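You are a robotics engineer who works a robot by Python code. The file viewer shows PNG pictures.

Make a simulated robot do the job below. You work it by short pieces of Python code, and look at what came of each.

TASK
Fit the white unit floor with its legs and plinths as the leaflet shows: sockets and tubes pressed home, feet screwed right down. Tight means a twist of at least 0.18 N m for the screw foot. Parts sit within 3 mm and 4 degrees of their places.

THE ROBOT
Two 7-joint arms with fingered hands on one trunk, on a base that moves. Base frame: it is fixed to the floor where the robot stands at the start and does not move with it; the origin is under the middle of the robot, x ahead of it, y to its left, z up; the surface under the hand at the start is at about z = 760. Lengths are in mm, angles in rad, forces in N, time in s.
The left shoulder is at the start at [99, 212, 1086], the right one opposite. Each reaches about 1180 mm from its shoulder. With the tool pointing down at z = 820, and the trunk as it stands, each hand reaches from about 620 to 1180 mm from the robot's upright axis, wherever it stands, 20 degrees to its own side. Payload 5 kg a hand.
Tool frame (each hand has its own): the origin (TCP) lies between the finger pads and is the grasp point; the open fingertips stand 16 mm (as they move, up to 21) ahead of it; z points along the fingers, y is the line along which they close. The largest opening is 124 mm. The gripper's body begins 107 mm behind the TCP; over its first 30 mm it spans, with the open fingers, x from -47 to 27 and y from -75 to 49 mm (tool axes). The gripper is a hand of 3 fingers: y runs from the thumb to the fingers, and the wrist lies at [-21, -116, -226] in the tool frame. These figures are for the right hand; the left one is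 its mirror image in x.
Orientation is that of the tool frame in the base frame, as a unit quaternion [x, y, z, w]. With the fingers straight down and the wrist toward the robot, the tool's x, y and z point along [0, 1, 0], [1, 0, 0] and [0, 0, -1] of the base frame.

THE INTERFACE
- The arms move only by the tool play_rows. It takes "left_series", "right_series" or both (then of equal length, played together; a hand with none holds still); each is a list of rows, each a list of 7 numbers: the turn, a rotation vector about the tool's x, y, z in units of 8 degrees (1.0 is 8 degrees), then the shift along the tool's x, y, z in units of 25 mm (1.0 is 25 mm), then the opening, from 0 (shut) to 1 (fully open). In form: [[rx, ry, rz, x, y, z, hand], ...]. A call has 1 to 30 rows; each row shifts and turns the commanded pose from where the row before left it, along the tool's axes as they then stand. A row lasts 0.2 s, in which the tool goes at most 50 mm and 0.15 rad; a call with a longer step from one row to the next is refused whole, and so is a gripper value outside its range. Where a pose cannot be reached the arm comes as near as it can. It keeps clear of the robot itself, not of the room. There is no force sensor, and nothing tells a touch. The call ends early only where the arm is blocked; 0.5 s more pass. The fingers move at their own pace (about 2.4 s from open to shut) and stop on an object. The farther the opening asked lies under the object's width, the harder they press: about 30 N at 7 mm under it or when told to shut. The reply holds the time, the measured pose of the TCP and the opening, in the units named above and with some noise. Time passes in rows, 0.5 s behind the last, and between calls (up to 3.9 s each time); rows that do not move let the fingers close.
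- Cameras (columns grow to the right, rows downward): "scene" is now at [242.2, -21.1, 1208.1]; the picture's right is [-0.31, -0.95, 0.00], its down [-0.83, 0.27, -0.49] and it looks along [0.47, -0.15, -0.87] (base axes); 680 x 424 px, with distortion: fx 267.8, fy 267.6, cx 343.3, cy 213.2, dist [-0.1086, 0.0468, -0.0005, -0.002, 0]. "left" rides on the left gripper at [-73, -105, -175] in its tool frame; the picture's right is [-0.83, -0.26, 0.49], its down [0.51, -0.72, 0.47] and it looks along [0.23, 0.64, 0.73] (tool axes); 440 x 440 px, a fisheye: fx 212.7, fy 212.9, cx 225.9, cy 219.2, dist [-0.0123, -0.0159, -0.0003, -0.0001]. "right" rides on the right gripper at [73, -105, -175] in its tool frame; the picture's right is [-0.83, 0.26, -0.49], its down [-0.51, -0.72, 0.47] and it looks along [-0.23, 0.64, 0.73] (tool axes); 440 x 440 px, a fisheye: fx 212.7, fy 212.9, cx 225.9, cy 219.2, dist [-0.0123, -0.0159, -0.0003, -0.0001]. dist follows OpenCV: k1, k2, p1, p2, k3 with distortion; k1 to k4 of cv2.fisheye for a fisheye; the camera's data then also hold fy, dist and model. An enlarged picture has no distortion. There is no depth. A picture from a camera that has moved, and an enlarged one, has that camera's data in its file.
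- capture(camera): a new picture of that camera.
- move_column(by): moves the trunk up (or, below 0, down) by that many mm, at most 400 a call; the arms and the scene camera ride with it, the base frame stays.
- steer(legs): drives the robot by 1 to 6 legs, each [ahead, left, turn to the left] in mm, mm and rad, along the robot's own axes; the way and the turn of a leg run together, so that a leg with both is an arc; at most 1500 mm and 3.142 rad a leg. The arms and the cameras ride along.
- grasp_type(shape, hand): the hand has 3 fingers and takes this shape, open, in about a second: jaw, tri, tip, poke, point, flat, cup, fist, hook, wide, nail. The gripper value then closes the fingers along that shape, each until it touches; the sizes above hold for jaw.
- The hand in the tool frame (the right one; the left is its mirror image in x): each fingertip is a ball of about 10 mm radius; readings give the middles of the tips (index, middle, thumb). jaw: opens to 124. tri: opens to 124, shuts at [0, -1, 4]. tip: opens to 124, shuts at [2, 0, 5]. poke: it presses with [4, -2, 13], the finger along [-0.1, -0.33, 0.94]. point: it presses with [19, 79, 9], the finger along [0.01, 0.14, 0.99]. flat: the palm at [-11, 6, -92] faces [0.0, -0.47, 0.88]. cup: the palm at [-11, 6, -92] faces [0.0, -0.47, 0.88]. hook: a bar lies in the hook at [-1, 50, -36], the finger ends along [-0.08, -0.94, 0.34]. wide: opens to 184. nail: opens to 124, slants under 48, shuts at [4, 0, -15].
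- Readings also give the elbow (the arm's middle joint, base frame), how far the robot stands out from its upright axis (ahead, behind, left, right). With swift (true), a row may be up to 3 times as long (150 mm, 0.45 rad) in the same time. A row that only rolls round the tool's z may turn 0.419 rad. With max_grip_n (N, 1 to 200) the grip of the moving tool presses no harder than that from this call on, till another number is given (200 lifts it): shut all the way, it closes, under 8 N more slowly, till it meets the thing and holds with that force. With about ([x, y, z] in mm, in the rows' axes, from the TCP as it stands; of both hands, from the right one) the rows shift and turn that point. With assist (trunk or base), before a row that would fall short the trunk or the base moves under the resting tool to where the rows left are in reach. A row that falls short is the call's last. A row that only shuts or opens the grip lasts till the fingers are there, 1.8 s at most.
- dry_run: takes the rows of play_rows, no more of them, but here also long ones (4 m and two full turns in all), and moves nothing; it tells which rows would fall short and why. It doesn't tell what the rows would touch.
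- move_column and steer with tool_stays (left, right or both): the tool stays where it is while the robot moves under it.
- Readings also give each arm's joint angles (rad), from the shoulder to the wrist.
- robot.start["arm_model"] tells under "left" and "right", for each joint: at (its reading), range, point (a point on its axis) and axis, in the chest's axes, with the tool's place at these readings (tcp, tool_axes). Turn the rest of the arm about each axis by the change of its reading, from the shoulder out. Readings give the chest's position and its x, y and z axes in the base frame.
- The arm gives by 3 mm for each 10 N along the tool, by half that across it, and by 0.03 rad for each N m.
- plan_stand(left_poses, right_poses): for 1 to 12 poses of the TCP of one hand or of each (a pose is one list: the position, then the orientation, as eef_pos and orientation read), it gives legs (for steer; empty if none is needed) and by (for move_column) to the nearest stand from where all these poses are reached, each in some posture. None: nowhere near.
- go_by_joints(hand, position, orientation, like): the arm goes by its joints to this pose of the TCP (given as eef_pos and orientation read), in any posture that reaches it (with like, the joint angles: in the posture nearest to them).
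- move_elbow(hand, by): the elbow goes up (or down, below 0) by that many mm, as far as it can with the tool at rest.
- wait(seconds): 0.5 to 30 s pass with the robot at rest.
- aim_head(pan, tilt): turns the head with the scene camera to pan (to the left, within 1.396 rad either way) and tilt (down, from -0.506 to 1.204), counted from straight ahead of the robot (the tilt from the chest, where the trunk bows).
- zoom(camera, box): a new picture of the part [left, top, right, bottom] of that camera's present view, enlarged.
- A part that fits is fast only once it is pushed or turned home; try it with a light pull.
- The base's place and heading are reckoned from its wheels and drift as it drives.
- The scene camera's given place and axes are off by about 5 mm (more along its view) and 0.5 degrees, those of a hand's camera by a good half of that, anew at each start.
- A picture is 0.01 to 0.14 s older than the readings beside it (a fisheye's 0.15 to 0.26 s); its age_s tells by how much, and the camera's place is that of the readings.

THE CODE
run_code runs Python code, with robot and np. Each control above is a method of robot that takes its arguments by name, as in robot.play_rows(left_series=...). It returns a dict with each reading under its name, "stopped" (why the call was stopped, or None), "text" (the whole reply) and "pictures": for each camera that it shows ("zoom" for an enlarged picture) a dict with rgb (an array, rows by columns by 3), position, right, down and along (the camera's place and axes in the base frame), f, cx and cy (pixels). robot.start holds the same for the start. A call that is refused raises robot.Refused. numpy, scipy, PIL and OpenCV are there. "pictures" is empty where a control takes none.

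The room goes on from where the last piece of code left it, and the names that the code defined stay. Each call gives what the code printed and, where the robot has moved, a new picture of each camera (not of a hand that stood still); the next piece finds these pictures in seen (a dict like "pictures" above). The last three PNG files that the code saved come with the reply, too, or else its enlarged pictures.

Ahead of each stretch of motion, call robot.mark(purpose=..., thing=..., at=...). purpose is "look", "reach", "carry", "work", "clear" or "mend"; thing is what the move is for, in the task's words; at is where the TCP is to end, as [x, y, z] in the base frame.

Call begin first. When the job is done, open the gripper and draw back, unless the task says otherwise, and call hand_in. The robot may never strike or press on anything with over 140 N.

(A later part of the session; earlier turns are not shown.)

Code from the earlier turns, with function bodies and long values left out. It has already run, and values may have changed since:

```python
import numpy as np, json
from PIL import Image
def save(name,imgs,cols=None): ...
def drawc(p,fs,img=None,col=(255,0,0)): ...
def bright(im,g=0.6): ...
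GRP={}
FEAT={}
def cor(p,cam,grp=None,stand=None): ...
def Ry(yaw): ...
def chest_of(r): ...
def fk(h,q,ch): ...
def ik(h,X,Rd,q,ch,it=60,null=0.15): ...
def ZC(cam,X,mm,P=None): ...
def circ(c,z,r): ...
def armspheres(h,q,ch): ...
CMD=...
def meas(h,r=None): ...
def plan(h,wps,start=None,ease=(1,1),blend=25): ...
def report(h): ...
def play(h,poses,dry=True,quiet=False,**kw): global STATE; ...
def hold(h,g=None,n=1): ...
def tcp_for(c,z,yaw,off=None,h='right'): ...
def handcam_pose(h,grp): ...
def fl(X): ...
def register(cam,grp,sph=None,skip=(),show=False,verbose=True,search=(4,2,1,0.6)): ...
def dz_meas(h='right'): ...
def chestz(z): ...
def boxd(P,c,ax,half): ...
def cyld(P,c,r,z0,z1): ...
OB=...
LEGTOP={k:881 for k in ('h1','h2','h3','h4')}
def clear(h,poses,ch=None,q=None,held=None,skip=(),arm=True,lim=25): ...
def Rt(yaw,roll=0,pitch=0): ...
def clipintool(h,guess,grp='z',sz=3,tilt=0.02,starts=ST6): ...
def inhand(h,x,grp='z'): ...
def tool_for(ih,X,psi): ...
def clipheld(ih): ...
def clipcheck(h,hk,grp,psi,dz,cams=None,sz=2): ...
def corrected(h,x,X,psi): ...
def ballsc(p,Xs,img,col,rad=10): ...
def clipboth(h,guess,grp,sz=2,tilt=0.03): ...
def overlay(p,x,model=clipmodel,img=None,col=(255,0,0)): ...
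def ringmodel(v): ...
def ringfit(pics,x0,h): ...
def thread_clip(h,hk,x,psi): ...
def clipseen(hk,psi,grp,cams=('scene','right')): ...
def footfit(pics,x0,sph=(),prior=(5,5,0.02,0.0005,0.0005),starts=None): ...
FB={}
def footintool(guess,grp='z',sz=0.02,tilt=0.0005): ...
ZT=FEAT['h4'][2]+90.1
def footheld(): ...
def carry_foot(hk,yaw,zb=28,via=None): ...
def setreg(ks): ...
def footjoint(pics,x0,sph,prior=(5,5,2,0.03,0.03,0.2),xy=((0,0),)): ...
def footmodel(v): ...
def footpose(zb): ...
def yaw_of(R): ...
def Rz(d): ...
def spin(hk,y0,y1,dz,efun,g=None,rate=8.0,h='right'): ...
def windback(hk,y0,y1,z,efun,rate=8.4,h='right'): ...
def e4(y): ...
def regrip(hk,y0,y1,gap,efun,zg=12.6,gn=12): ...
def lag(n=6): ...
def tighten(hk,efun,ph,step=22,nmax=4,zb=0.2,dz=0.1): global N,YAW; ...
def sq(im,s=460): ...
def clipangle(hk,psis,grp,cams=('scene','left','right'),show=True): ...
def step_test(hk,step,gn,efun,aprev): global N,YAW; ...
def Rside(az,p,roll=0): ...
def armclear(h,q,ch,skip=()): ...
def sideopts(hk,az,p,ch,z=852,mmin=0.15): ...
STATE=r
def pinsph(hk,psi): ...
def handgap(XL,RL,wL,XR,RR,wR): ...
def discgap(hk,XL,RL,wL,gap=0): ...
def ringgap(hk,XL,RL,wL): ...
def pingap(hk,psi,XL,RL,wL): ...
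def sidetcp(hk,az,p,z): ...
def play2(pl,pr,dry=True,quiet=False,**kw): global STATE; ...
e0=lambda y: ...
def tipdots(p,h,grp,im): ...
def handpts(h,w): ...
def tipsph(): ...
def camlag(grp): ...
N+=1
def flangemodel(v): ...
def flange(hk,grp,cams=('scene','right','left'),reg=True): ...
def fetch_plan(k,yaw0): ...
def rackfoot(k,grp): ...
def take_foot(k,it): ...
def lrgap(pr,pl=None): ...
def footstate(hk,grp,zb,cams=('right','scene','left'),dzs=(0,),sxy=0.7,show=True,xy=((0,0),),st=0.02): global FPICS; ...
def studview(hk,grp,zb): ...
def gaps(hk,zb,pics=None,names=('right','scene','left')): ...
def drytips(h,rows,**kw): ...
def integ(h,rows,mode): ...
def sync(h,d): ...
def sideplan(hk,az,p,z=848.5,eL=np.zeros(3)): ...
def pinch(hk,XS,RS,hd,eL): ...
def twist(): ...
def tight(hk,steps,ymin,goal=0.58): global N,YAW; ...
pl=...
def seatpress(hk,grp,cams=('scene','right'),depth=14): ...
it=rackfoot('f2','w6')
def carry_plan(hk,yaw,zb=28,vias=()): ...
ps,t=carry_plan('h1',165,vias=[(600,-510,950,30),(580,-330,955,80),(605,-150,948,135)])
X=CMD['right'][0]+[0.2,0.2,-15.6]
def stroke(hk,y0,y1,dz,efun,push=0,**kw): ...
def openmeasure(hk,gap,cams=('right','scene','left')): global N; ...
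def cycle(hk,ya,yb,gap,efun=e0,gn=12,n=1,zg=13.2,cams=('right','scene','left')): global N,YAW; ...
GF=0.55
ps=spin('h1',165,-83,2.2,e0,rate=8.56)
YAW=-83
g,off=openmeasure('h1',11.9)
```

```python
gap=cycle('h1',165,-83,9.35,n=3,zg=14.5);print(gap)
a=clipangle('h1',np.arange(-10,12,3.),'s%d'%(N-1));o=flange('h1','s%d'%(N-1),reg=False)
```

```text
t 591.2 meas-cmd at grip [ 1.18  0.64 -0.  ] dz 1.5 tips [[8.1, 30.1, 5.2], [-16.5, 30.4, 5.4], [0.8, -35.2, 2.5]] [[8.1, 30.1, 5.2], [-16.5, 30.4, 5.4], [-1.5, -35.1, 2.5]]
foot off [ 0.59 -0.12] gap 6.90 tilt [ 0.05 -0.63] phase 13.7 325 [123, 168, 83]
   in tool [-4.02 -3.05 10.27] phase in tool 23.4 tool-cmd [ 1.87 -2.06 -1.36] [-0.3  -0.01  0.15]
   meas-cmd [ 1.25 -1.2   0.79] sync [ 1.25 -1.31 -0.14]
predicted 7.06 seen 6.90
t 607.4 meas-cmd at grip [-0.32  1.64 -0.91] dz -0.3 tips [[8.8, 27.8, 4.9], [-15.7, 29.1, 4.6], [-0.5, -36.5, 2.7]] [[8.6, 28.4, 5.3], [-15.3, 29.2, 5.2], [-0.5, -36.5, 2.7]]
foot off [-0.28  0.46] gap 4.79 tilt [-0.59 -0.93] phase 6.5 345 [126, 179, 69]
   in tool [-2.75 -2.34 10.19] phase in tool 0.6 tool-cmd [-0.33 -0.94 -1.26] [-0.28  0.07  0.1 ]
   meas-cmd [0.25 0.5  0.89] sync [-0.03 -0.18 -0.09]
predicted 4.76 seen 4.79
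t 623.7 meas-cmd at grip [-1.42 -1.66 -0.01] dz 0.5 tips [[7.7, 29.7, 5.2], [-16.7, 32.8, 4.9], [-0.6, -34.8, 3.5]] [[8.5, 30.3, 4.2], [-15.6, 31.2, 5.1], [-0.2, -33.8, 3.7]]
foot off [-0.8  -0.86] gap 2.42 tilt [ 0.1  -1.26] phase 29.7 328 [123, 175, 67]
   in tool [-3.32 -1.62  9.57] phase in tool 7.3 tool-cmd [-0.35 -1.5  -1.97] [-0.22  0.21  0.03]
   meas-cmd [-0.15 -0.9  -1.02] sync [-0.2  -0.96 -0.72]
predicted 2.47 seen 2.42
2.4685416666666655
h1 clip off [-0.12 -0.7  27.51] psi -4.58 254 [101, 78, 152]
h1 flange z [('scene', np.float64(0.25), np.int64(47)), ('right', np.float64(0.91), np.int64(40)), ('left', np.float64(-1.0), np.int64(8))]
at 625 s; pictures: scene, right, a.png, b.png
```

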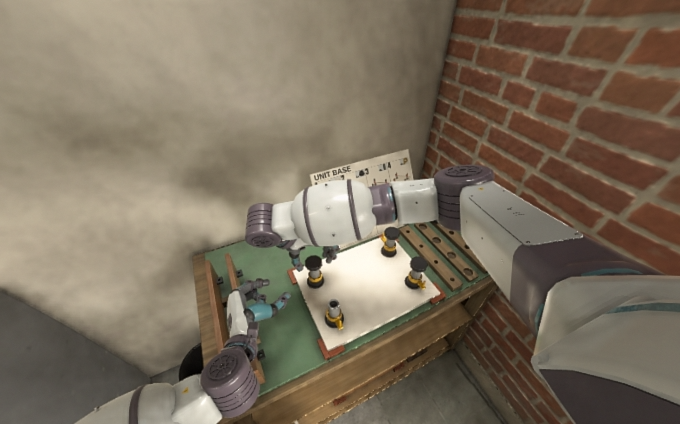

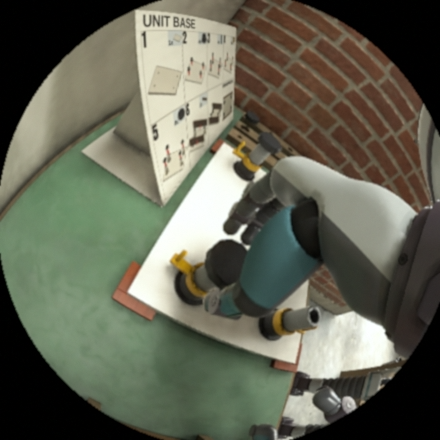

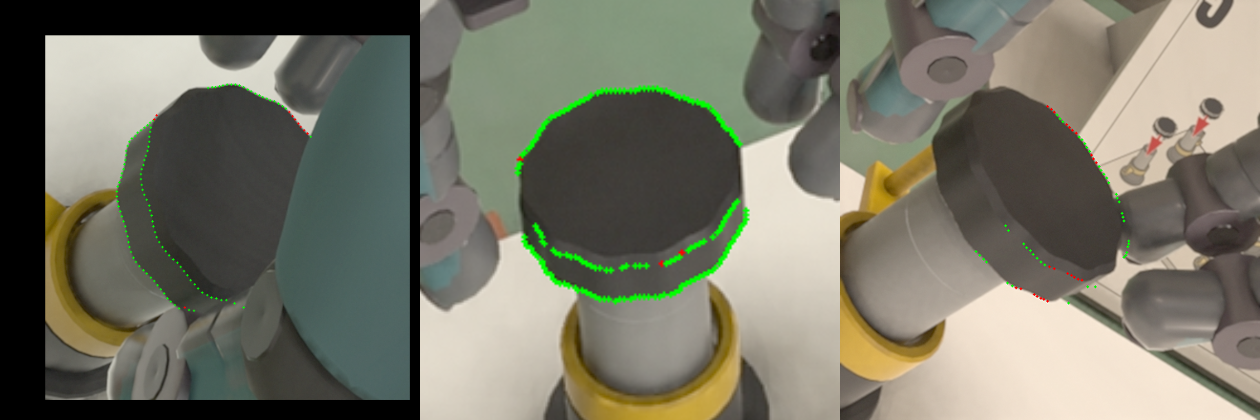

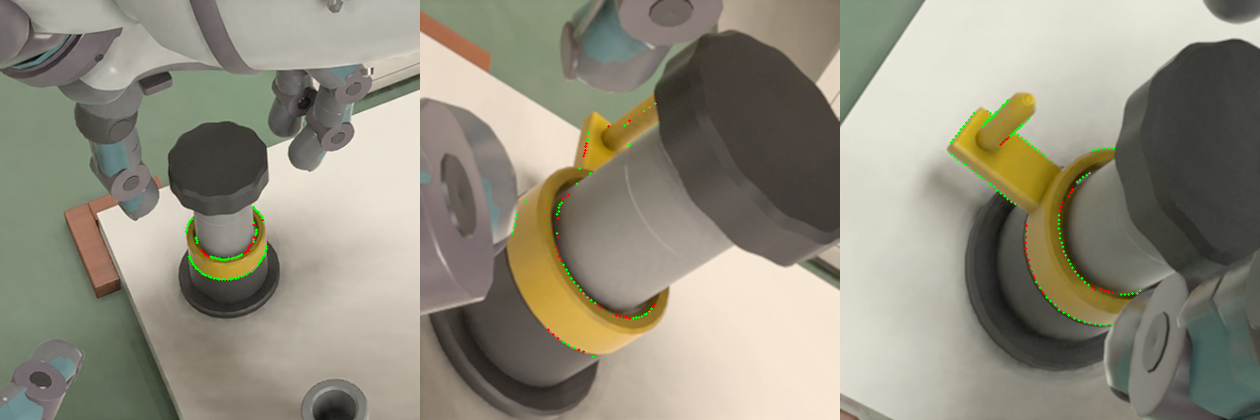

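```python
ch=chest_of(STATE);qL=np.array(STATE['left_joint angles'])
def track(h,poses,q,null):
    out=[]
    for X,R,g in poses: q=ik(h,X,R,q,ch,it=14,null=null)[0];out.append(q)
    return out
def armdetail(h,q,skip=()):
    C,rr,_=armspheres(h,q,ch);C=C[:10];rr=rr[:10];o={}
    for k,f in OB.items():
        if k in skip: continue
        d=f(C)-rr;o[k]=(round(float(d.min())),int(d.argmin()))
    return {k:v for k,v in o.items() if v[0]<40}
q3=np.array([0.803,-0.147,-1.433,1.176,-0.634,-1.03,2.824])
for nl in (0,0.01,0.02,0.05): print(nl,fk('left',track('left',pl,q3,nl)[-1],ch)[2][3])
for az,p in [(-55,24),(-55,30),(-50,30),(-45,30),(-50,34),(-58,34)]:
    XS,RS,hd=sideplan('h1',az,p);pp=plan('left',[(XS-75*hd+[0,0,28],RS,0.38,10),(XS-42*hd+[0,0,8],None,None,14),(XS,None,None,10)])
    L,r=handpts('left',47);P=XS+L@RS.T
    print(az,p,'pin %.1f'%pingap('h1',-4.6,XS,RS,47),'h2 %.0f'%(OB['h2'](P)-r).min(),'hands',[round(handgap(XS,RS,47,tcp_for(FEAT['h1'],893,yy),Ry(yy),42)[0]) for yy in range(15,-81,-15)])
    for nl in (0.01,):
        q=track('left',pp,qL,nl)[-1];print('     ',nl,fk('left',q,ch)[2][3].round(),armdetail('left',q,('h1',)),q)
```

```text
0 [ 200.66  594.24 1066.36]
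0.01 [ 179.83  589.24 1049.5 ]
0.02 [ 161.21  583.24 1034.91]
0.05 [ 115.71  562.39 1001.2 ]
-55 24 pin 12.5 h2 43 hands [11, 13, 16, 21, 18, 16, 16]
      0.01 [235. 449. 986.] {'plA': (-1, 7), 'plB': (0, 7)} [ 0.66  0.44 -1.3   1.75 -0.62 -0.96  2.74]
-55 30 pin 12.5 h2 43 hands [9, 11, 14, 16, 14, 11, 11]
      0.01 [253. 449. 996.] {'plA': (12, 7), 'plB': (7, 6)} [ 0.7   0.44 -1.32  1.78 -0.48 -1.04  2.61]
-50 30 pin 15.4 h2 35 hands [9, 11, 15, 15, 13, 11, 11]
      0.01 [247. 432. 985.] {'plA': (9, 7), 'plB': (3, 6)} [ 0.68  0.4  -1.31  1.78 -0.52 -1.13  2.63]
-45 30 pin 18.3 h2 25 hands [10, 12, 16, 14, 12, 11, 10]
      0.01 [241. 413. 975.] {'plA': (8, 7), 'plB': (2, 6)} [ 0.66  0.36 -1.29  1.76 -0.55 -1.22  2.65]
-50 34 pin 15.4 h2 36 hands [8, 10, 12, 11, 10, 8, 9]
      0.01 [258. 429. 991.] {'plA': (18, 7), 'plB': (9, 6)} [ 0.71  0.39 -1.32  1.79 -0.44 -1.18  2.56]
-58 34 pin 10.8 h2 47 hands [6, 9, 11, 13, 11, 9, 8]
      0.01 [ 269.  456. 1010.] {'plA': (25, 7), 'plB': (18, 6)} [ 0.75  0.45 -1.35  1.8  -0.38 -1.03  2.53]
at 625 s; pictures: none, as the robot has not moved
```

```python
XS,RS,hd=sideplan('h1',-59,30,z=849);hov=XS-75*hd+[0,0,30]
pp=plan('left',[(hov,RS,0.38,10),(XS-42*hd+[0,0,8],None,None,14),(XS,None,None,10)]);q=track('left',pp,qL,0)[-1]
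print(fk('left',q,ch)[2][3].round(),armdetail('left',q,('h1',)),q,'pin %.1f'%pingap('h1',-4.6,XS,RS,47))
assert min(v[0] for v in armdetail('left',q,('h1',)).values())>10
ps=windback('h1',YAW,170,ZT+gap+14.3,e0,rate=8.56)
robot.mark(purpose='reach',thing='screw foot (new grip for the next turn)',at=fl(ps[-1][0]))
play('right',ps);YAW=170
play('right',hold('right',0.0,4),dry=False,max_grip_n=15)
pr=spin('h1',170,5,1.5,e0,rate=8.4);pr=[(X-[0,0,3.5*min(1,(i+1)/3)],R,g) for i,(X,R,g) in enumerate(pr)]
pl=plan('left',[(hov,RS,0.38,9)]);pl=hold('left',None,len(pr)-len(pl))+pl;print(min(lrgap(pr,pl)))
assert min(lrgap(pr,pl))>15
robot.mark(purpose='work',thing='screw foot (the left hand comes to hold the tube)',at=fl(pr[-1][0]))
play2(pl,pr+pr[-1:]*2);YAW=5
y=footstate('h1','z1',0.9,sxy=1,dzs=(0,1));a=clipangle('h1',np.arange(-40,10,3.),'z1')
o=camlag('z1')
```

```text
[ 275.  465. 1019.] {'plA': (22, 7), 'plB': (19, 7)} [ 0.78  0.47 -1.4   1.79 -0.45 -0.98  2.65] pin 10.2
right t 632.3 tcp [624.2 -69.  897. ] meas-cmd [-0.96  0.27 -0.52] rot [ 0.    0.   -0.07] w 66.5 tips [[9.4, 43.5, 4.5], [-16.4, 44.2, 5.6], [-0.6, -44.8, 3.4]]
   q [1.578, 0.496, -1.89, 1.299, 2.079, -1.55, -2.255] elbow [443.4, -342.6, 1297.3] chest [-8.8, 65.9, 1375.4] stopped None
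right t 634.5 tcp [624.1 -69.4 896.7] meas-cmd [-1.06 -0.13 -0.82] rot [ 0.    0.   -0.07] w 42.7 tips [[7.7, 30.8, 5.3], [-15.7, 31.5, 5.3], [0.4, -34.5, 3.9]]
   q [1.578, 0.496, -1.89, 1.299, 2.079, -1.55, -2.255] elbow [443.4, -342.6, 1297.3] chest [-8.8, 65.4, 1375.4] stopped None
37
left t 639.5 tcp [585.4  -0.5 882.5] meas-cmd [-0.98 -0.91  1.75] rot [-0.23 -0.14 -0.47] w 48.1 tips [[0.3, 33.4, 4.4], [12.6, -3.8, -56.6], [0.1, -33.8, 3.4]]
   q [0.756, 0.637, -1.396, 1.977, -0.44, -1.002, 2.651] elbow [246.4, 536.5, 1042.6] chest [-9.5, 65.8, 1375.5] stopped None
right t 639.5 tcp [626.6 -62.4 894. ] meas-cmd [-0.6   1.    1.48] rot [ 0.01 -0.16 -0.06] w 42.7 tips [[7.8, 30.1, 4.7], [-16.2, 30.1, 5.5], [-1.0, -34.6, 4.2]]
   q [1.391, 0.838, -1.742, 1.979, 0.522, -1.082, 1.391] elbow [336.8, -474.5, 1257.6] chest [-9.5, 65.8, 1375.5] stopped None
foot off [-3.17  1.39] gap 5.30 tilt [ 0.91 -1.73] phase 16.1 158 [57, 51, 78]
   in tool [-3.65 -4.06  6.29] phase in tool 19.0 tool-cmd [-0.11  2.31 -0.14] [ 0.12 -0.25  0.05]
h1 clip off [-0.22 -0.02 28.01] psi 10.01 136 [97, 45, 48]
  left cam: true-cmd [-2.13 -3.24  3.14] rot [-0.37 -0.18 -0.46]
  right cam: true-cmd [-0.11  2.31 -0.14] rot [ 0.12 -0.25  0.05]
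at 639 s; pictures: scene, right, left, a.png, b.png
```

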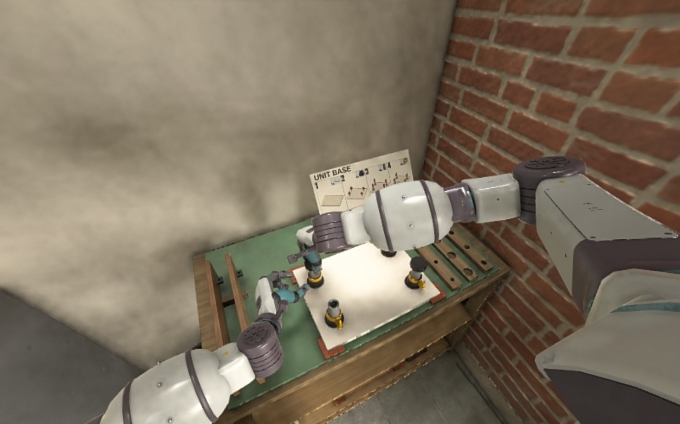

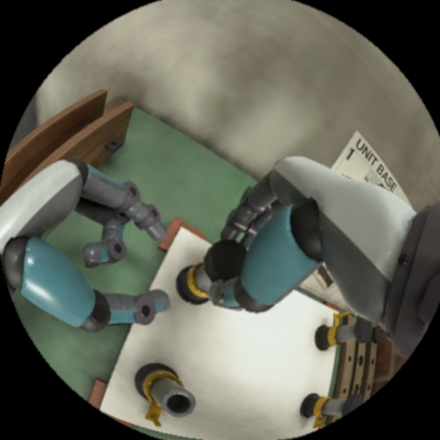

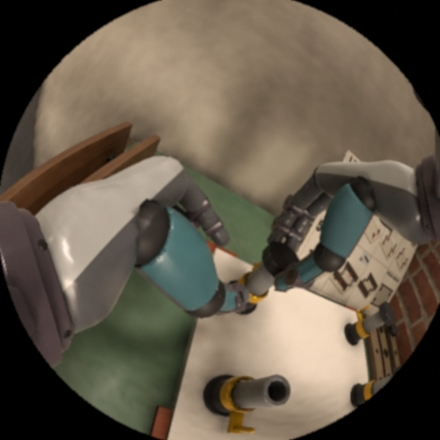

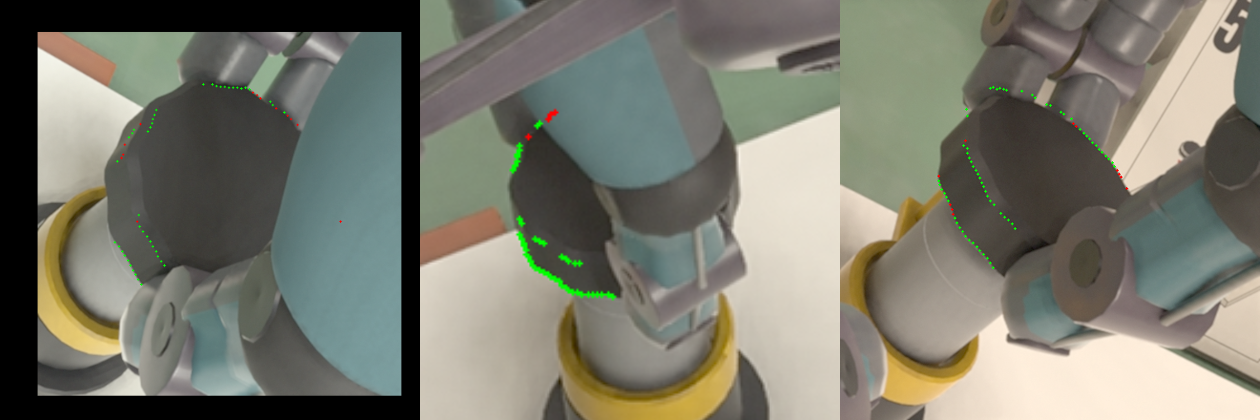

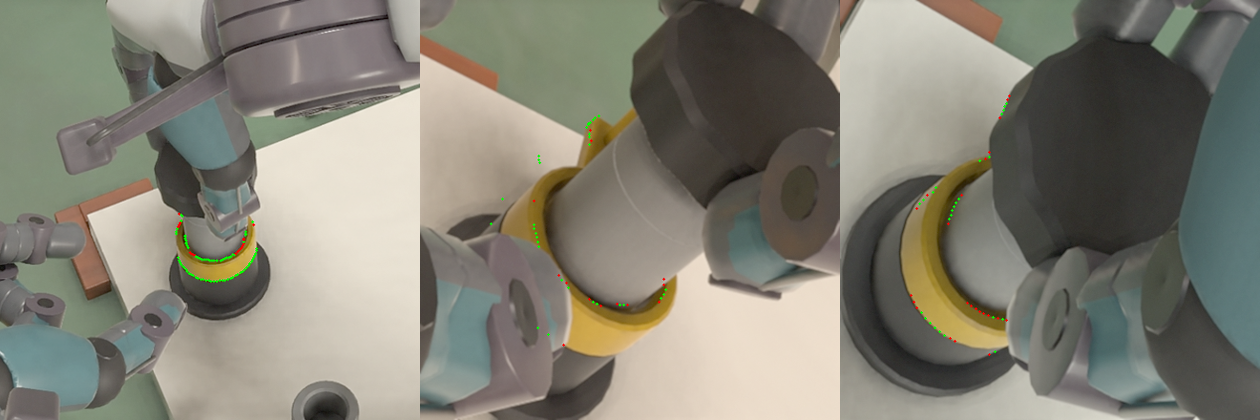

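```python
register('left','z2',search=(8,5,3,2,1,0.6));pt,Rt_=handcam_pose('left','z2');print(pt-CMD['left'][0])
register('right','z2');register('scene','z2')
GRP['left','z3']=np.zeros(6);pt0,Rt0=handcam_pose('left','z3');print('unregistered',pt0-CMD['left'][0])
ims=[]
for cam in ('scene','right'):
    p=cor(ZC(cam,CMD['left'][0],130),cam,'z2');im=np.ascontiguousarray(bright(p['rgb']));tipdots(p,'left','z2',im);ims.append(sq(im,460))
p=cor(ZC('left',FEAT['h1']+[0,0,55],130),'left','z2');im=np.ascontiguousarray(bright(p['rgb']));c=FEAT['h1']
for z,r in [(0.5,29.1),(41,22),(91+0.9,26.2)]: drawc(p,circ(c,c[2]+z,r),im,(0,255,0))
ims.append(sq(im,460));save('a.png',ims,3)
y=footstate('h1','z4',0.9,sxy=1,dzs=(0,1),cams=('right','scene'),show=False)
```

```text
reg left [ 1.86  1.84 -1.31] [-0.08  0.14 -0.21] n 77 inl 0.96 {0: (67, -0.02), 1: (7, 0.12), 3: (3, -0.18)}
[-2.09 -3.2   3.09]
reg right [-1.67  0.91  0.57] [-0.01 -0.09  0.05] n 25 inl 1.00 {0: (14, -0.03), 1: (11, -0.01)}
reg scene [-0.11 -0.19  0.69] [-0.01 -0.04 -0.07] n 221 inl 0.85 {0: (26, -0.13), 1: (34, 0.02), 2: (59, -0.03), 3: (64, -0.02), 4: (3, 0.68), 5: (35, -0.23)}
unregistered [-0.33 -0.15  2.56]
foot off [-1.96  1.2 ] gap 3.48 tilt [ 0.51 -1.15] phase 16.0 91 [57, 52]
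   in tool [-3.97 -2.88  8.12] phase in tool 19.0 tool-cmd [-0.1   2.32 -0.14] [ 0.12 -0.25  0.05]
at 639 s; pictures: a.png
```

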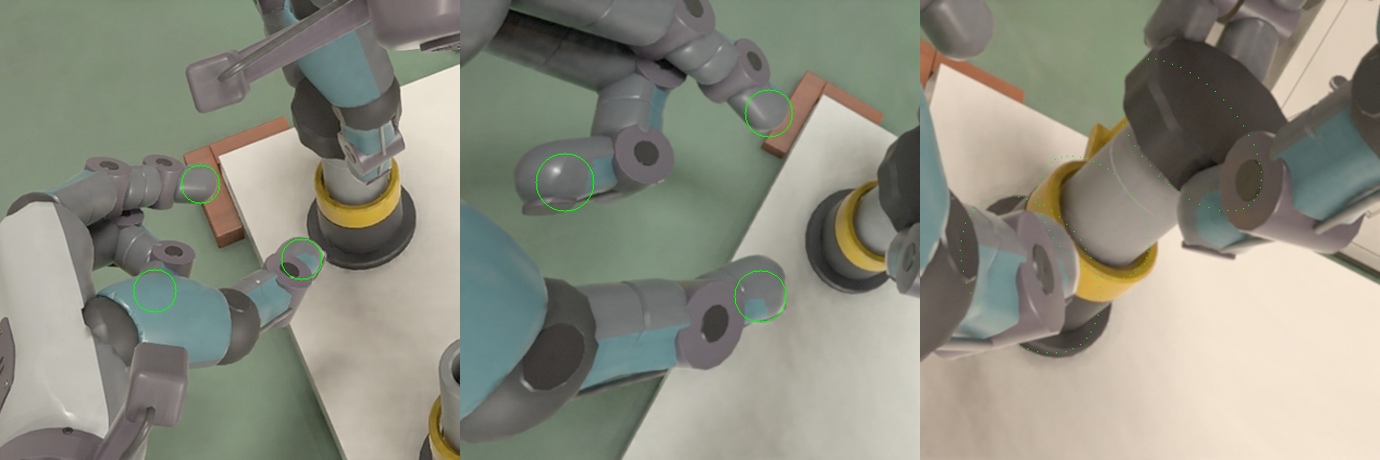

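```python
report('left');report('right');print(YAW)
def tight(hk,steps,ymin,goal=0.6):
    global YAW,N
    r0=twist();print('start twist',np.round(r0,2))
    for st in steps:
        if YAW-st<ymin: print('out of range');return False
        ps=spin(hk,YAW,YAW-st,3.35*st/360,e0,rate=6)
        robot.mark(purpose='work',thing='screw foot',at=fl(ps[-1][0]))
        play('right',ps+ps[-1:],quiet=True);YAW-=st;r=twist()
        print('yaw',YAW,'twists',np.round(r,2),'left off',meas('left')[0]-CMD['left'][0],'right off',meas('right')[0]-CMD['right'][0],STATE['left_fingertips'][0],STATE['left_fingertips'][2],STATE['right_width'])
        if r[1]-RFREE>goal and LFREE-r[0]>goal*0.8: return True
    return False
LFREE,RFREE=twist();print(LFREE,RFREE)
pinch('h1',XS,RS,hd,np.array([-1.0,-0.7,1.8]))
ok=tight('h1',[30,12,12,12,12],-85);print(ok)
ims=[]
for cam in ('scene','right','left'):
    GRP[cam,'z5']=np.zeros(6);p=cor(ZC(cam,np.r_[FEAT['h1'][:2],870.],130),cam,'z5');ims.append(sq(np.ascontiguousarray(bright(p['rgb'])),460))
save('a.png',ims,3)
```

```text
left t 639.5 tcp [585.4  -0.5 882.5] meas-cmd [-0.98 -0.91  1.75] rot [-0.23 -0.14 -0.47] w 48.1 tips [[0.3, 33.4, 4.4], [12.6, -3.8, -56.6], [0.1, -33.8, 3.4]]
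   q [0.756, 0.637, -1.396, 1.977, -0.44, -1.002, 2.651] elbow [246.4, 536.5, 1042.6] chest [-9.5, 65.8, 1375.5] stopped None
right t 639.5 tcp [626.6 -62.4 894. ] meas-cmd [-0.6   1.    1.48] rot [ 0.01 -0.16 -0.06] w 42.7 tips [[7.8, 30.1, 4.7], [-16.2, 30.1, 5.5], [-1.0, -34.6, 4.2]]
   q [1.391, 0.838, -1.742, 1.979, 0.522, -1.082, 1.391] elbow [336.8, -474.5, 1257.6] chest [-9.5, 65.8, 1375.5] stopped None
5
-0.4703472266851458 -0.05608808526840302
gap to the right hand 10
left t 643.8 tcp [623.9 -62.1 849.1] meas-cmd [-1.07 -0.64  0.15] rot [-0.28 -0.12 -0.38] w 25.1 tips [[-1.6, 23.4, 4.8], [12.4, -4.7, -68.0], [0.5, -21.7, 3.4]]
   q [0.78, 0.48, -1.403, 1.787, -0.449, -0.969, 2.66] elbow [274.1, 467.9, 1017.1] chest [-9.1, 65.9, 1375.3] stopped None
start twist [-0.38 -0.06]
yaw -25 twists [-0.38  0.25] left off [-1.87 -0.44  0.85] right off [ 0.25  1.13 -0.04] [-1.6, 23.4, 4.8] [0.5, -21.7, 3.4] 41.9
yaw -37 twists [-0.5   0.49] left off [-1.87 -0.34  0.75] right off [0.21 1.42 0.07] [-1.6, 23.4, 4.8] [0.5, -21.7, 3.4] 41.5
yaw -49 twists [-0.66  0.22] left off [-2.07 -0.34  0.85] right off [-0.62  0.38 -0.52] [-1.6, 23.4, 4.8] [0.5, -21.7, 3.4] 43.6
yaw -61 twists [-1.03  0.77] left off [-2.67 -0.24  1.45] right off [-0.43  0.8   0.59] [-0.9, 23.2, 5.3] [0.6, -22.1, 3.2] 43.3
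True
at 649 s; pictures: scene, right, left, a.png
```

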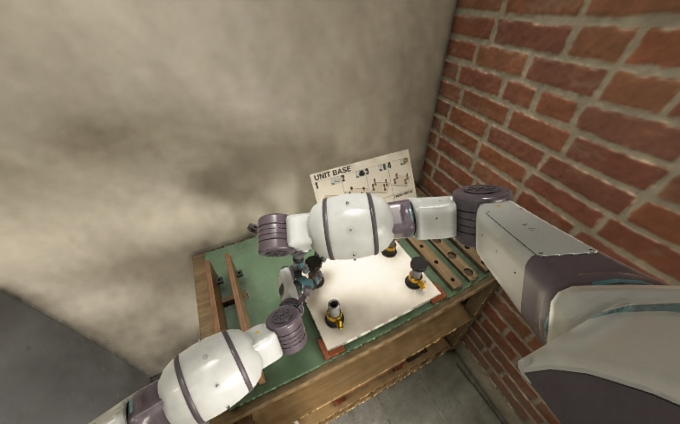

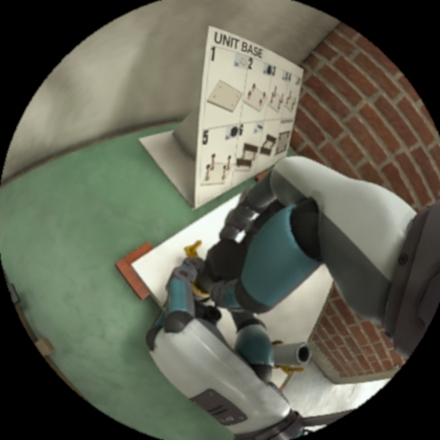

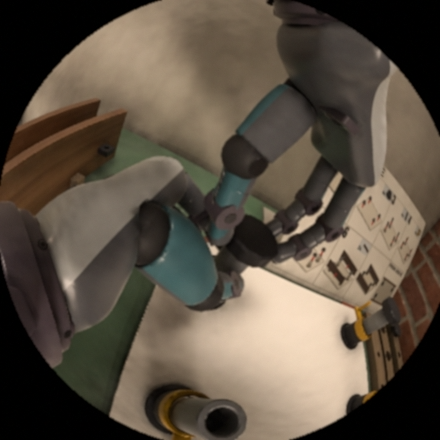

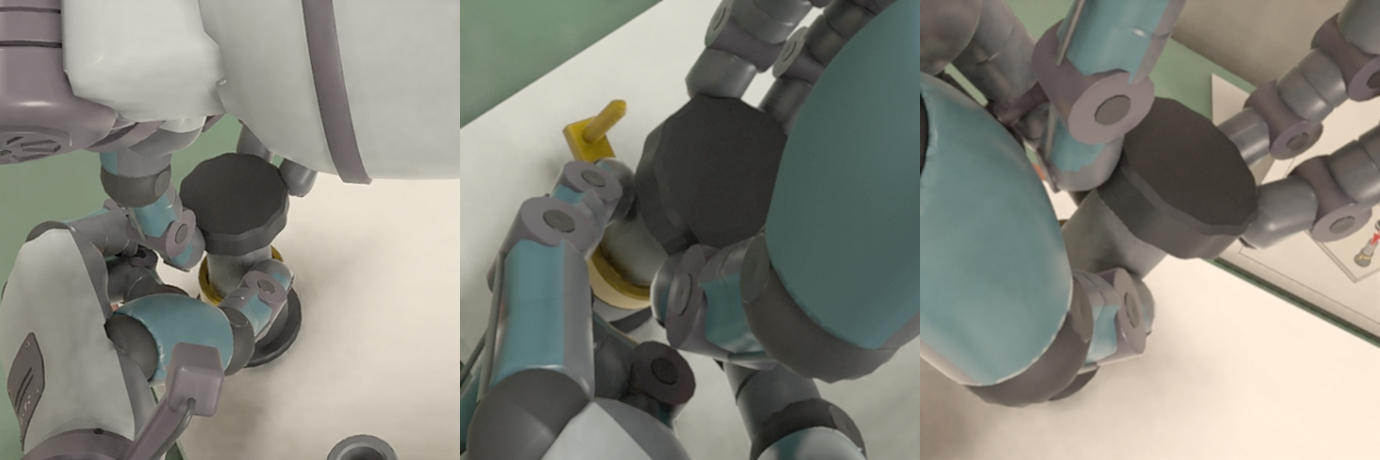

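```python
LEGTOP['h1']=895;ch=chest_of(STATE)
WAIT2=np.array([435,85,950.]);RW2=Rside(-45,28)
X0=CMD['left'][0].copy();t0=twist()
robot.mark(purpose='clear',thing='tube',at=fl(WAIT2))
play2(hold('left',0.40,1),hold('right',GF,1),dry=False,quiet=True,max_grip_n=200);print('twists before, after',np.round(t0,2),np.round(twist(),2))
pr=plan('right',[(np.r_[CMD['right'][0][:2],895.5],None,None,2)])
pl=hold('left',None,1)+plan('left',[(X0-45*hd+[0,0,12],None,0.40,14),(X0-88*hd+[0,0,68],None,None,22),(np.array([520,60,955.]),None,None,30),(WAIT2,RW2,None,26)],blend=25)
print(lrgap(pr,pl));qs=track('left',pl,np.array(STATE['left_joint angles']),0);print([armdetail('left',q,('h1',)) for q in qs[::2]],qs[-1]);clear('left',pl,arm=False,lim=50)
assert min(lrgap(pr,pl))>4
play2(pl+pl[-1:]*2,pr)
y=footstate('h1','z6',0.5,sxy=3,st=0.04,dzs=(0,1),xy=((0,0),(-2,-1),(-1,1)),cams=('right','scene'));a=clipangle('h1',np.arange(-36,10,3.),'z6',cams=('scene','right'));o=flange('h1','z6',cams=('scene','right'))
```

```text
twists before, after [-1.03  0.77] [-0.31 -0.15]
[8, 11, 15, 21, 20, 19, 19, 25, 37, 57, 78, 90, 106, 123, 131]
[{'plA': (22, 7), 'plB': (17, 7)}, {'plA': (26, 8), 'plB': (21, 7)}, {'plA': (37, 8), 'plB': (34, 7)}, {}, {}, {}, {}, {}] [ 0.53  0.78 -1.42  2.38 -0.69 -1.45  2.7 ]
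clear {'plA': (38.8, 4, 'hand', 35), 'h1': (-3.4, 0, 'hand', 16), 'h2': (49.3, 0, 'hand', 22)} margin 9.00 ikerr 0.0 q end [ 0.78  0.48 -1.4   1.79 -0.45 -0.97  2.66] elbow [ 273.12  469.26 1018.19]
left t 653.9 tcp [436.3  86.4 951.4] meas-cmd [1.3 1.4 1.4] rot [-0.15 -0.18 -0.33] w 47.4 tips [[0.4, 35.5, 4.6], [11.6, -5.5, -56.5], [0.0, -36.1, 3.9]]
   q [0.539, 0.792, -1.421, 2.388, -0.684, -1.438, 2.707] elbow [152.9, 594.4, 1038.1] chest [-9.0, 67.0, 1374.9] stopped None
right t 653.9 tcp [629.9 -66.1 895. ] meas-cmd [ 0.27 -0.3  -0.5 ] rot [-0.11 -0.03 -0.15] w 66.7 tips [[9.0, 42.7, 5.0], [-15.0, 44.5, 4.2], [-0.3, -45.6, 3.6]]
   q [1.251, 0.586, -1.522, 1.819, 0.648, -1.895, 2.258] elbow [381.8, -378.9, 1184.5] chest [-9.0, 67.0, 1374.9] stopped None
foot off [ 0.26 -0.42] gap 0.31 tilt [-0.34 -1.  ] phase 19.0 281 [130, 159]
   in tool [-1.89 -0.92 11.91] phase in tool 10.1 tool-cmd [-0.71 -0.92 -2.51] [-0.23 -0.09  0.08]
h1 clip off [ 0.46 -0.52 27.31] psi -13.22 197 [100, 151]
h1 flange z [('scene', np.float64(0.65), np.int64(49)), ('right', np.float64(0.49), np.int64(46))]
at 654 s; pictures: scene, right, left, a.png, b.png
```

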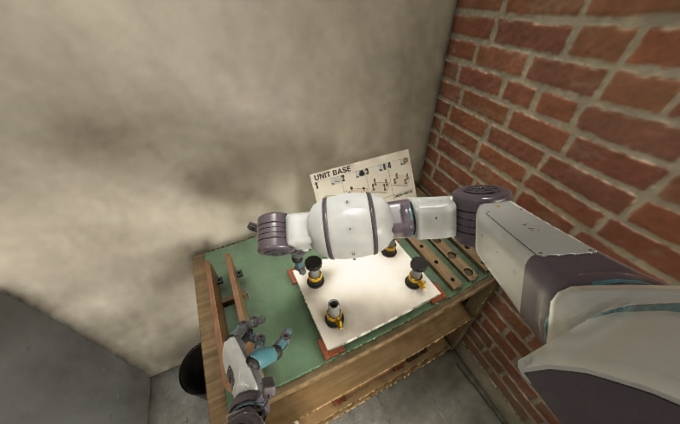

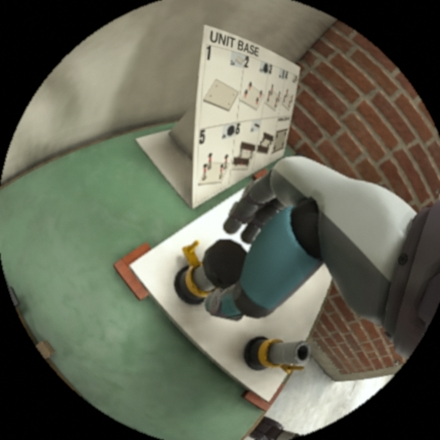

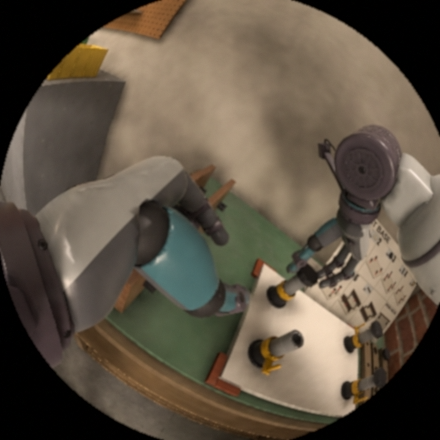

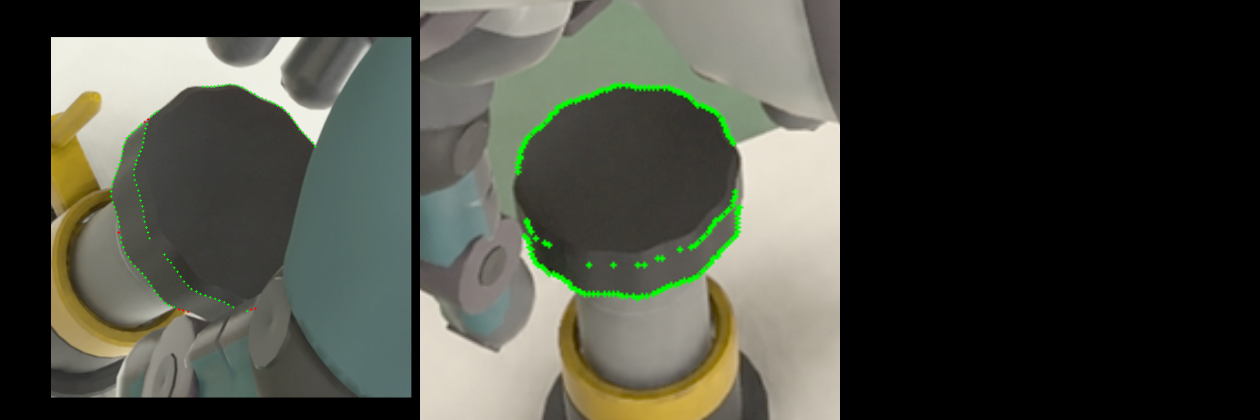

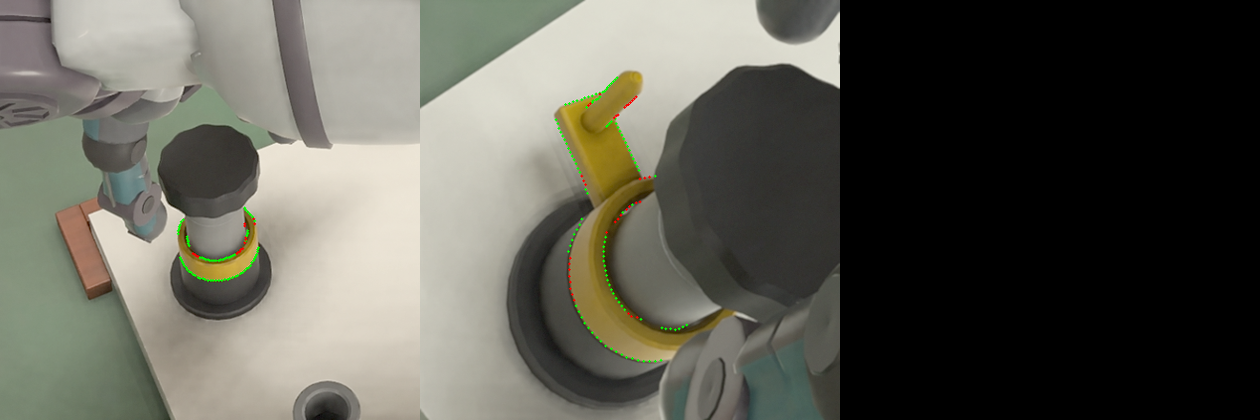

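```python
X=CMD['right'][0]+CMD['right'][1]@np.array([0.8,0,0])+[0,0,0.3]
robot.mark(purpose='work',thing='leg (turned till its clip points outward)',at=fl(X))
play('right',[(X,CMD['right'][1],0.0)]*2,dry=False,quiet=True);play('right',hold('right',0.0,4),dry=False,max_grip_n=200)
y=footstate('h1','z7',0.3,sxy=1,cams=('right','scene'),show=False);p0=np.degrees(y[5])%30;a0=clipangle('h1',np.arange(-24,0,3.),'z7',cams=('scene','right'),show=False)
d=4.44-a0+0.8
ps=spin('h1',YAW,YAW+d,0.8,e0,rate=4);play('right',ps+ps[-1:]*2);YAW+=d
y=footstate('h1','z8',0.3,sxy=1,cams=('right','scene'));a=clipangle('h1',np.arange(-6,12,3.),'z8',cams=('scene','right'))
print('hand %.1f foot %.1f clip %.1f'%(d,(np.degrees(y[5])-p0)%30,a-a0))
```

```text
right t 656.6 tcp [630.7 -65.7 895.3] meas-cmd [ 0.37 -0.28 -0.5 ] rot [-0.08 -0.14 -0.15] w 39.8 tips [[8.7, 28.0, 4.8], [-15.6, 29.4, 5.6], [-0.3, -34.4, 4.2]]
   q [1.251, 0.585, -1.522, 1.815, 0.648, -1.894, 2.257] elbow [385.1, -377.8, 1183.1] chest [-9.4, 67.0, 1374.9] stopped None
foot off [ 0.24 -0.25] gap -0.03 tilt [-0.09 -1.05] phase 19.0 218 [92, 141]
   in tool [-3.48 -1.35 13.1 ] phase in tool 10.0 tool-cmd [ 0.16 -0.75 -1.96] [-0.19 -0.05  0.07]
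h1 clip off [ 0.6  -0.43 27.14] psi -13.48 190 [99, 151]
right t 658.4 tcp [629.8 -63.4 893.7] meas-cmd [ 0.01  0.87 -1.3 ] rot [-0.47 -0.08 -0.33] w 39.2 tips [[8.7, 29.3, 6.0], [-15.6, 29.4, 5.6], [1.2, -34.7, 4.0]]
   q [1.293, 0.653, -1.6, 1.899, 0.567, -1.714, 2.032] elbow [376.1, -408.1, 1202.2] chest [-9.5, 67.2, 1375.0] stopped None
foot off [0.08 0.35] gap -0.05 tilt [-0.63 -0.84] phase 5.3 182 [89, 107]
   in tool [-3.16 -1.23 12.89] phase in tool 12.2 tool-cmd [-0.14 -0.24 -1.39] [-0.5  -0.2  -0.18]
h1 clip off [ 0.52 -0.07 27.11] psi 2.59 164 [94, 135]
hand 18.7 foot 16.3 clip 16.1
at 658 s; pictures: scene, right, a.png, b.png
```

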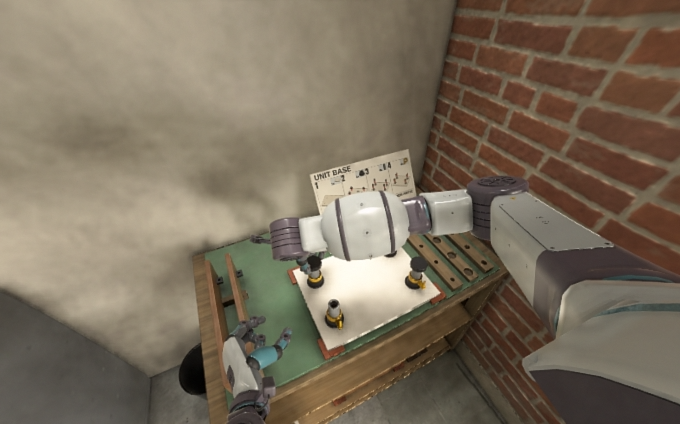

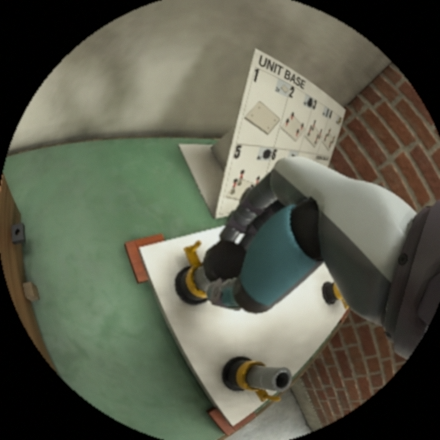

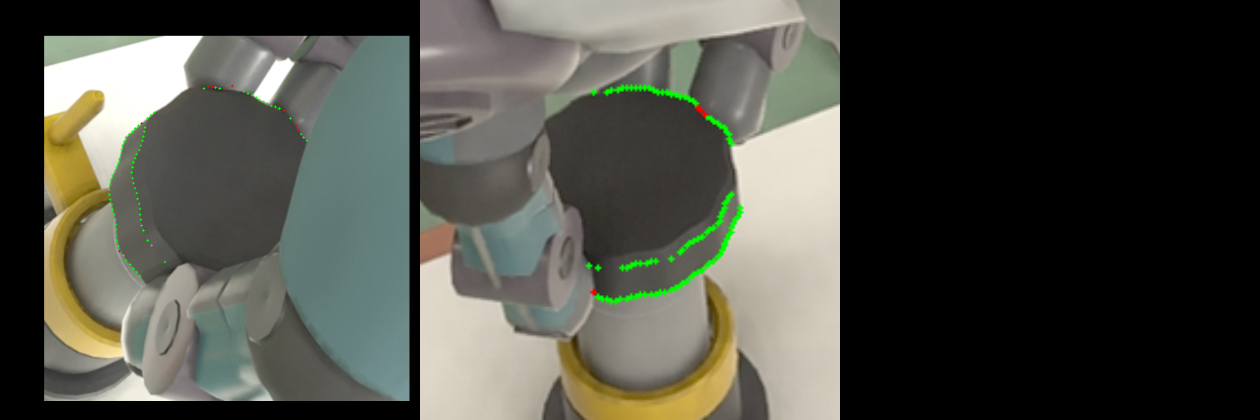

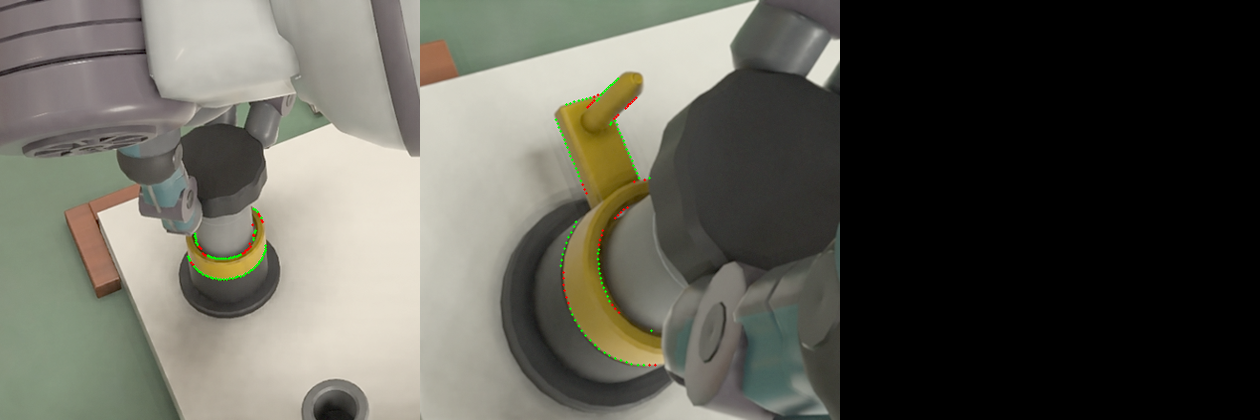

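```python
ps=spin('h1',YAW,YAW+1.3,0,e0,rate=2.2);play('right',ps,quiet=True);YAW+=1.3
def seatpress(hk,grp,cams=('scene','right'),depth=14):
    X=CMD['right'][0].copy();X[2]=meas('right')[0][2]
    ps=plan('right',[(X-[0,0,depth],None,None,4)])
    robot.mark(purpose='work',thing='socket (pressed home through its foot)',at=fl(X))
    play('right',ps+ps[-1:]*2,max_grip_n=200);flange(hk,grp,cams);footstate(hk,grp,0.3,sxy=1,cams=cams,show=False)
    zc=meas('right')[0][2];ps=plan('right',[(np.r_[X[:2],zc+3.0],None,None,5)])
    robot.mark(purpose='work',thing='socket (light pull to check it)',at=fl(ps[-1][0]))
    play('right',ps+ps[-1:]*2);flange(hk,grp+'b',cams);footstate(hk,grp+'b',0.3,sxy=1,cams=cams)
seatpress('h1','z9')
a=clipangle('h1',np.arange(-4,12,3.),'z9b',cams=('scene','right'))
```

```text
right t 660.5 tcp [631.7 -64.1 891.9] meas-cmd [ 1.96  0.09 12.3 ] rot [-0.11 -0.3  -0.1 ] w 40.4 tips [[9.3, 27.4, 5.0], [-15.2, 28.6, 4.0], [-1.1, -35.0, 3.5]]
   q [1.295, 0.656, -1.611, 1.89, 0.565, -1.681, 2.014] elbow [373.2, -407.8, 1206.3] chest [-13.8, 67.2, 1374.9] stopped None
h1 flange z [('scene', np.float64(0.45), np.int64(49)), ('right', np.float64(0.02), np.int64(49))]
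foot off [0.43 0.15] gap -0.34 tilt [-0.67 -0.39] phase 8.7 181 [100, 92]
   in tool [-4.11 -1.31 11.26] phase in tool 10.3 tool-cmd [ 0.89  0.16 12.09] [-0.21 -0.26 -0.03]
right t 662.9 tcp [630.  -63.3 893. ] meas-cmd [ 0.26  0.89 -1.9 ] rot [-0.16 -0.2  -0.1 ] w 40.0 tips [[9.3, 27.4, 5.0], [-15.7, 28.3, 4.7], [0.2, -35.1, 2.8]]
   q [1.293, 0.66, -1.606, 1.902, 0.562, -1.689, 2.014] elbow [373.4, -408.1, 1205.4] chest [-9.6, 66.0, 1375.6] stopped None
h1 flange z [('scene', np.float64(0.6), np.int64(48)), ('right', np.float64(0.28), np.int64(50))]
foot off [ 0.47 -0.16] gap -0.56 tilt [ 0.1  -0.69] phase 8.6 163 [96, 85]
   in tool [-4.03 -1.2  13.16] phase in tool 10.5 tool-cmd [ 0.8  -0.13 -1.54] [-0.26 -0.21  0.03]
h1 clip off [ 0.33 -0.17 27.41] psi 6.57 164 [93, 128]
at 663 s; pictures: scene, a.png, b.png
```

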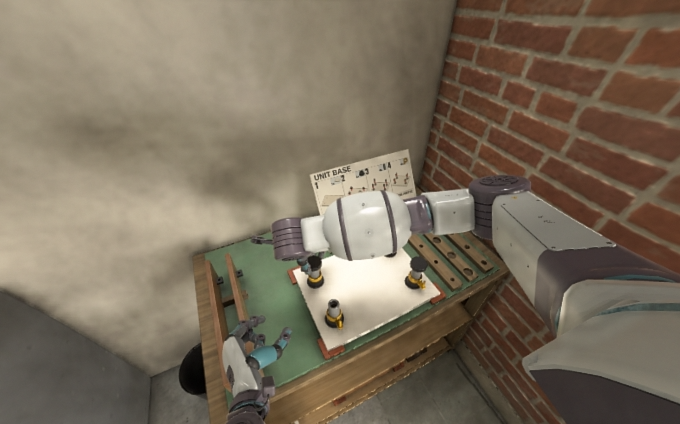

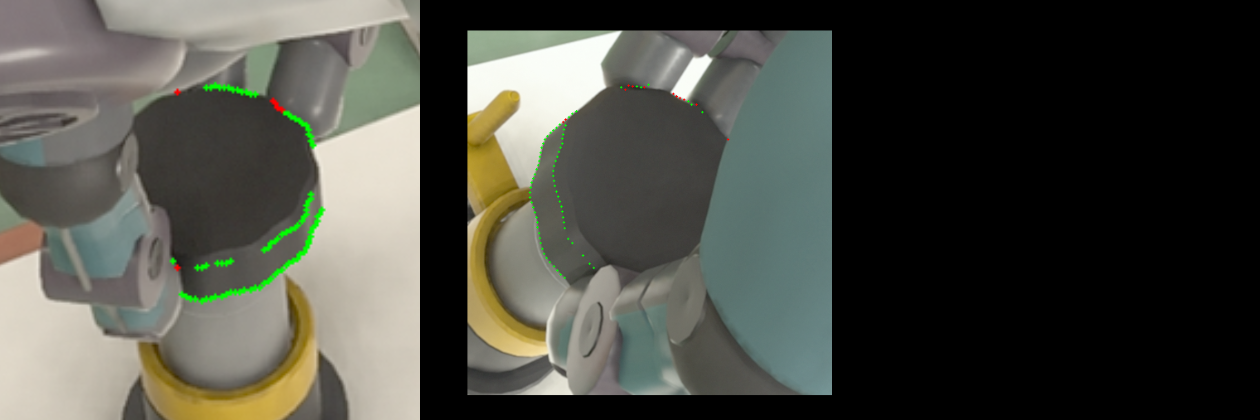

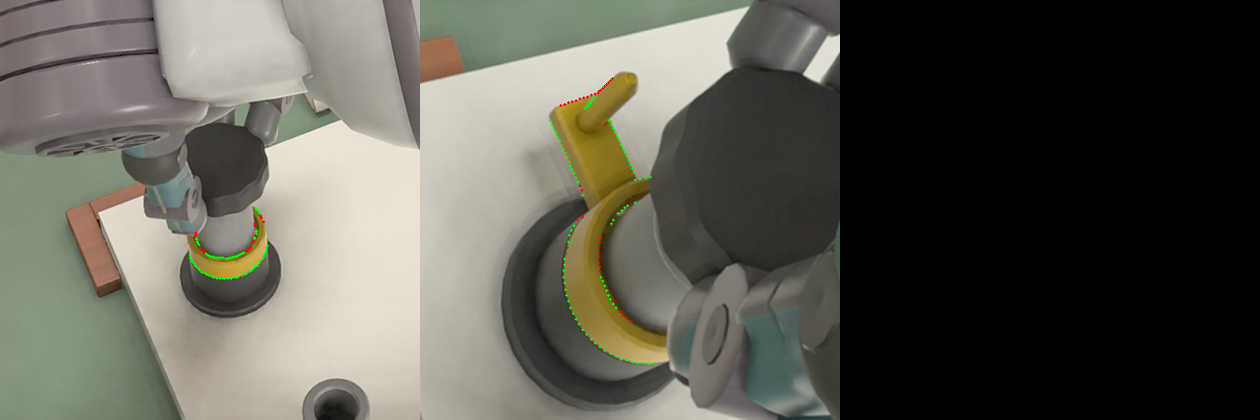

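```python
ps=spin('h1',YAW,YAW-2.8,1.8,e0,rate=2.8);robot.mark(purpose='work',thing='leg (turned till its clip points outward)',at=fl(ps[-1][0]))
play('right',ps,quiet=True);YAW-=2.8
robot.mark(purpose='clear',thing='screw foot',at=fl(CMD['right'][0]+[0,0,30]))
play('right',hold('right',GF,1),dry=False)
a=clipangle('h1',np.arange(-4,12,3.),'a1',cams=('scene','right'));y=footstate('h1','a1',0.2,sxy=1,cams=('right','scene'),show=False)
GF=0.52;X0=CMD['right'][0];t=tcp_for(FB['f1'],808.5,2);hv=t+[0,0,26]
ps=plan('right',[(X0+[0,0,32],None,GF,12),(np.array([640,-250,938.]),-25,None,42),(np.array([675,-450,936.]),-5,None,42),(hv+[-5,18,40],2,None,36),(hv,2,None,14)],blend=25)
print(len(ps));q=clear('right',ps,lim=35);print(min(lrgap(ps)))
```

```text
right t 666.1 tcp [629.4 -63.6 891.7] meas-cmd [-0.44  0.75 -1.4 ] rot [-0.17 -0.2   0.04] w 67.0 tips [[7.6, 44.2, 5.2], [-16.5, 43.0, 4.6], [0.2, -45.5, 3.1]]
   q [1.283, 0.649, -1.593, 1.89, 0.571, -1.719, 2.047] elbow [373.3, -405.6, 1202.4] chest [-9.6, 65.9, 1375.5] stopped None
h1 clip off [ 0.4  -0.25 27.29] psi 5.85 167 [91, 137]
foot off [ 0.3  -0.14] gap -0.11 tilt [-0.31 -1.02] phase 8.2 239 [126, 122]
   in tool [-3.23 -0.57  9.67] phase in tool 8.1 tool-cmd [-0.37 -0.3  -2.78] [-0.14 -0.19  0.08]
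21
clear {'h1': (4.5, 0, 'hand', 16), 'h3': (28.8, 10, 'hand', 16), 'f1': (17.3, 20, 'hand', 16)} margin 0.27 ikerr 0.0 q end [ 1.21  1.13 -1.51  1.    1.84 -0.48 -0.34] elbow [ 218.89 -562.   1256.48]
137
at 666 s; pictures: scene, right, b.png
```

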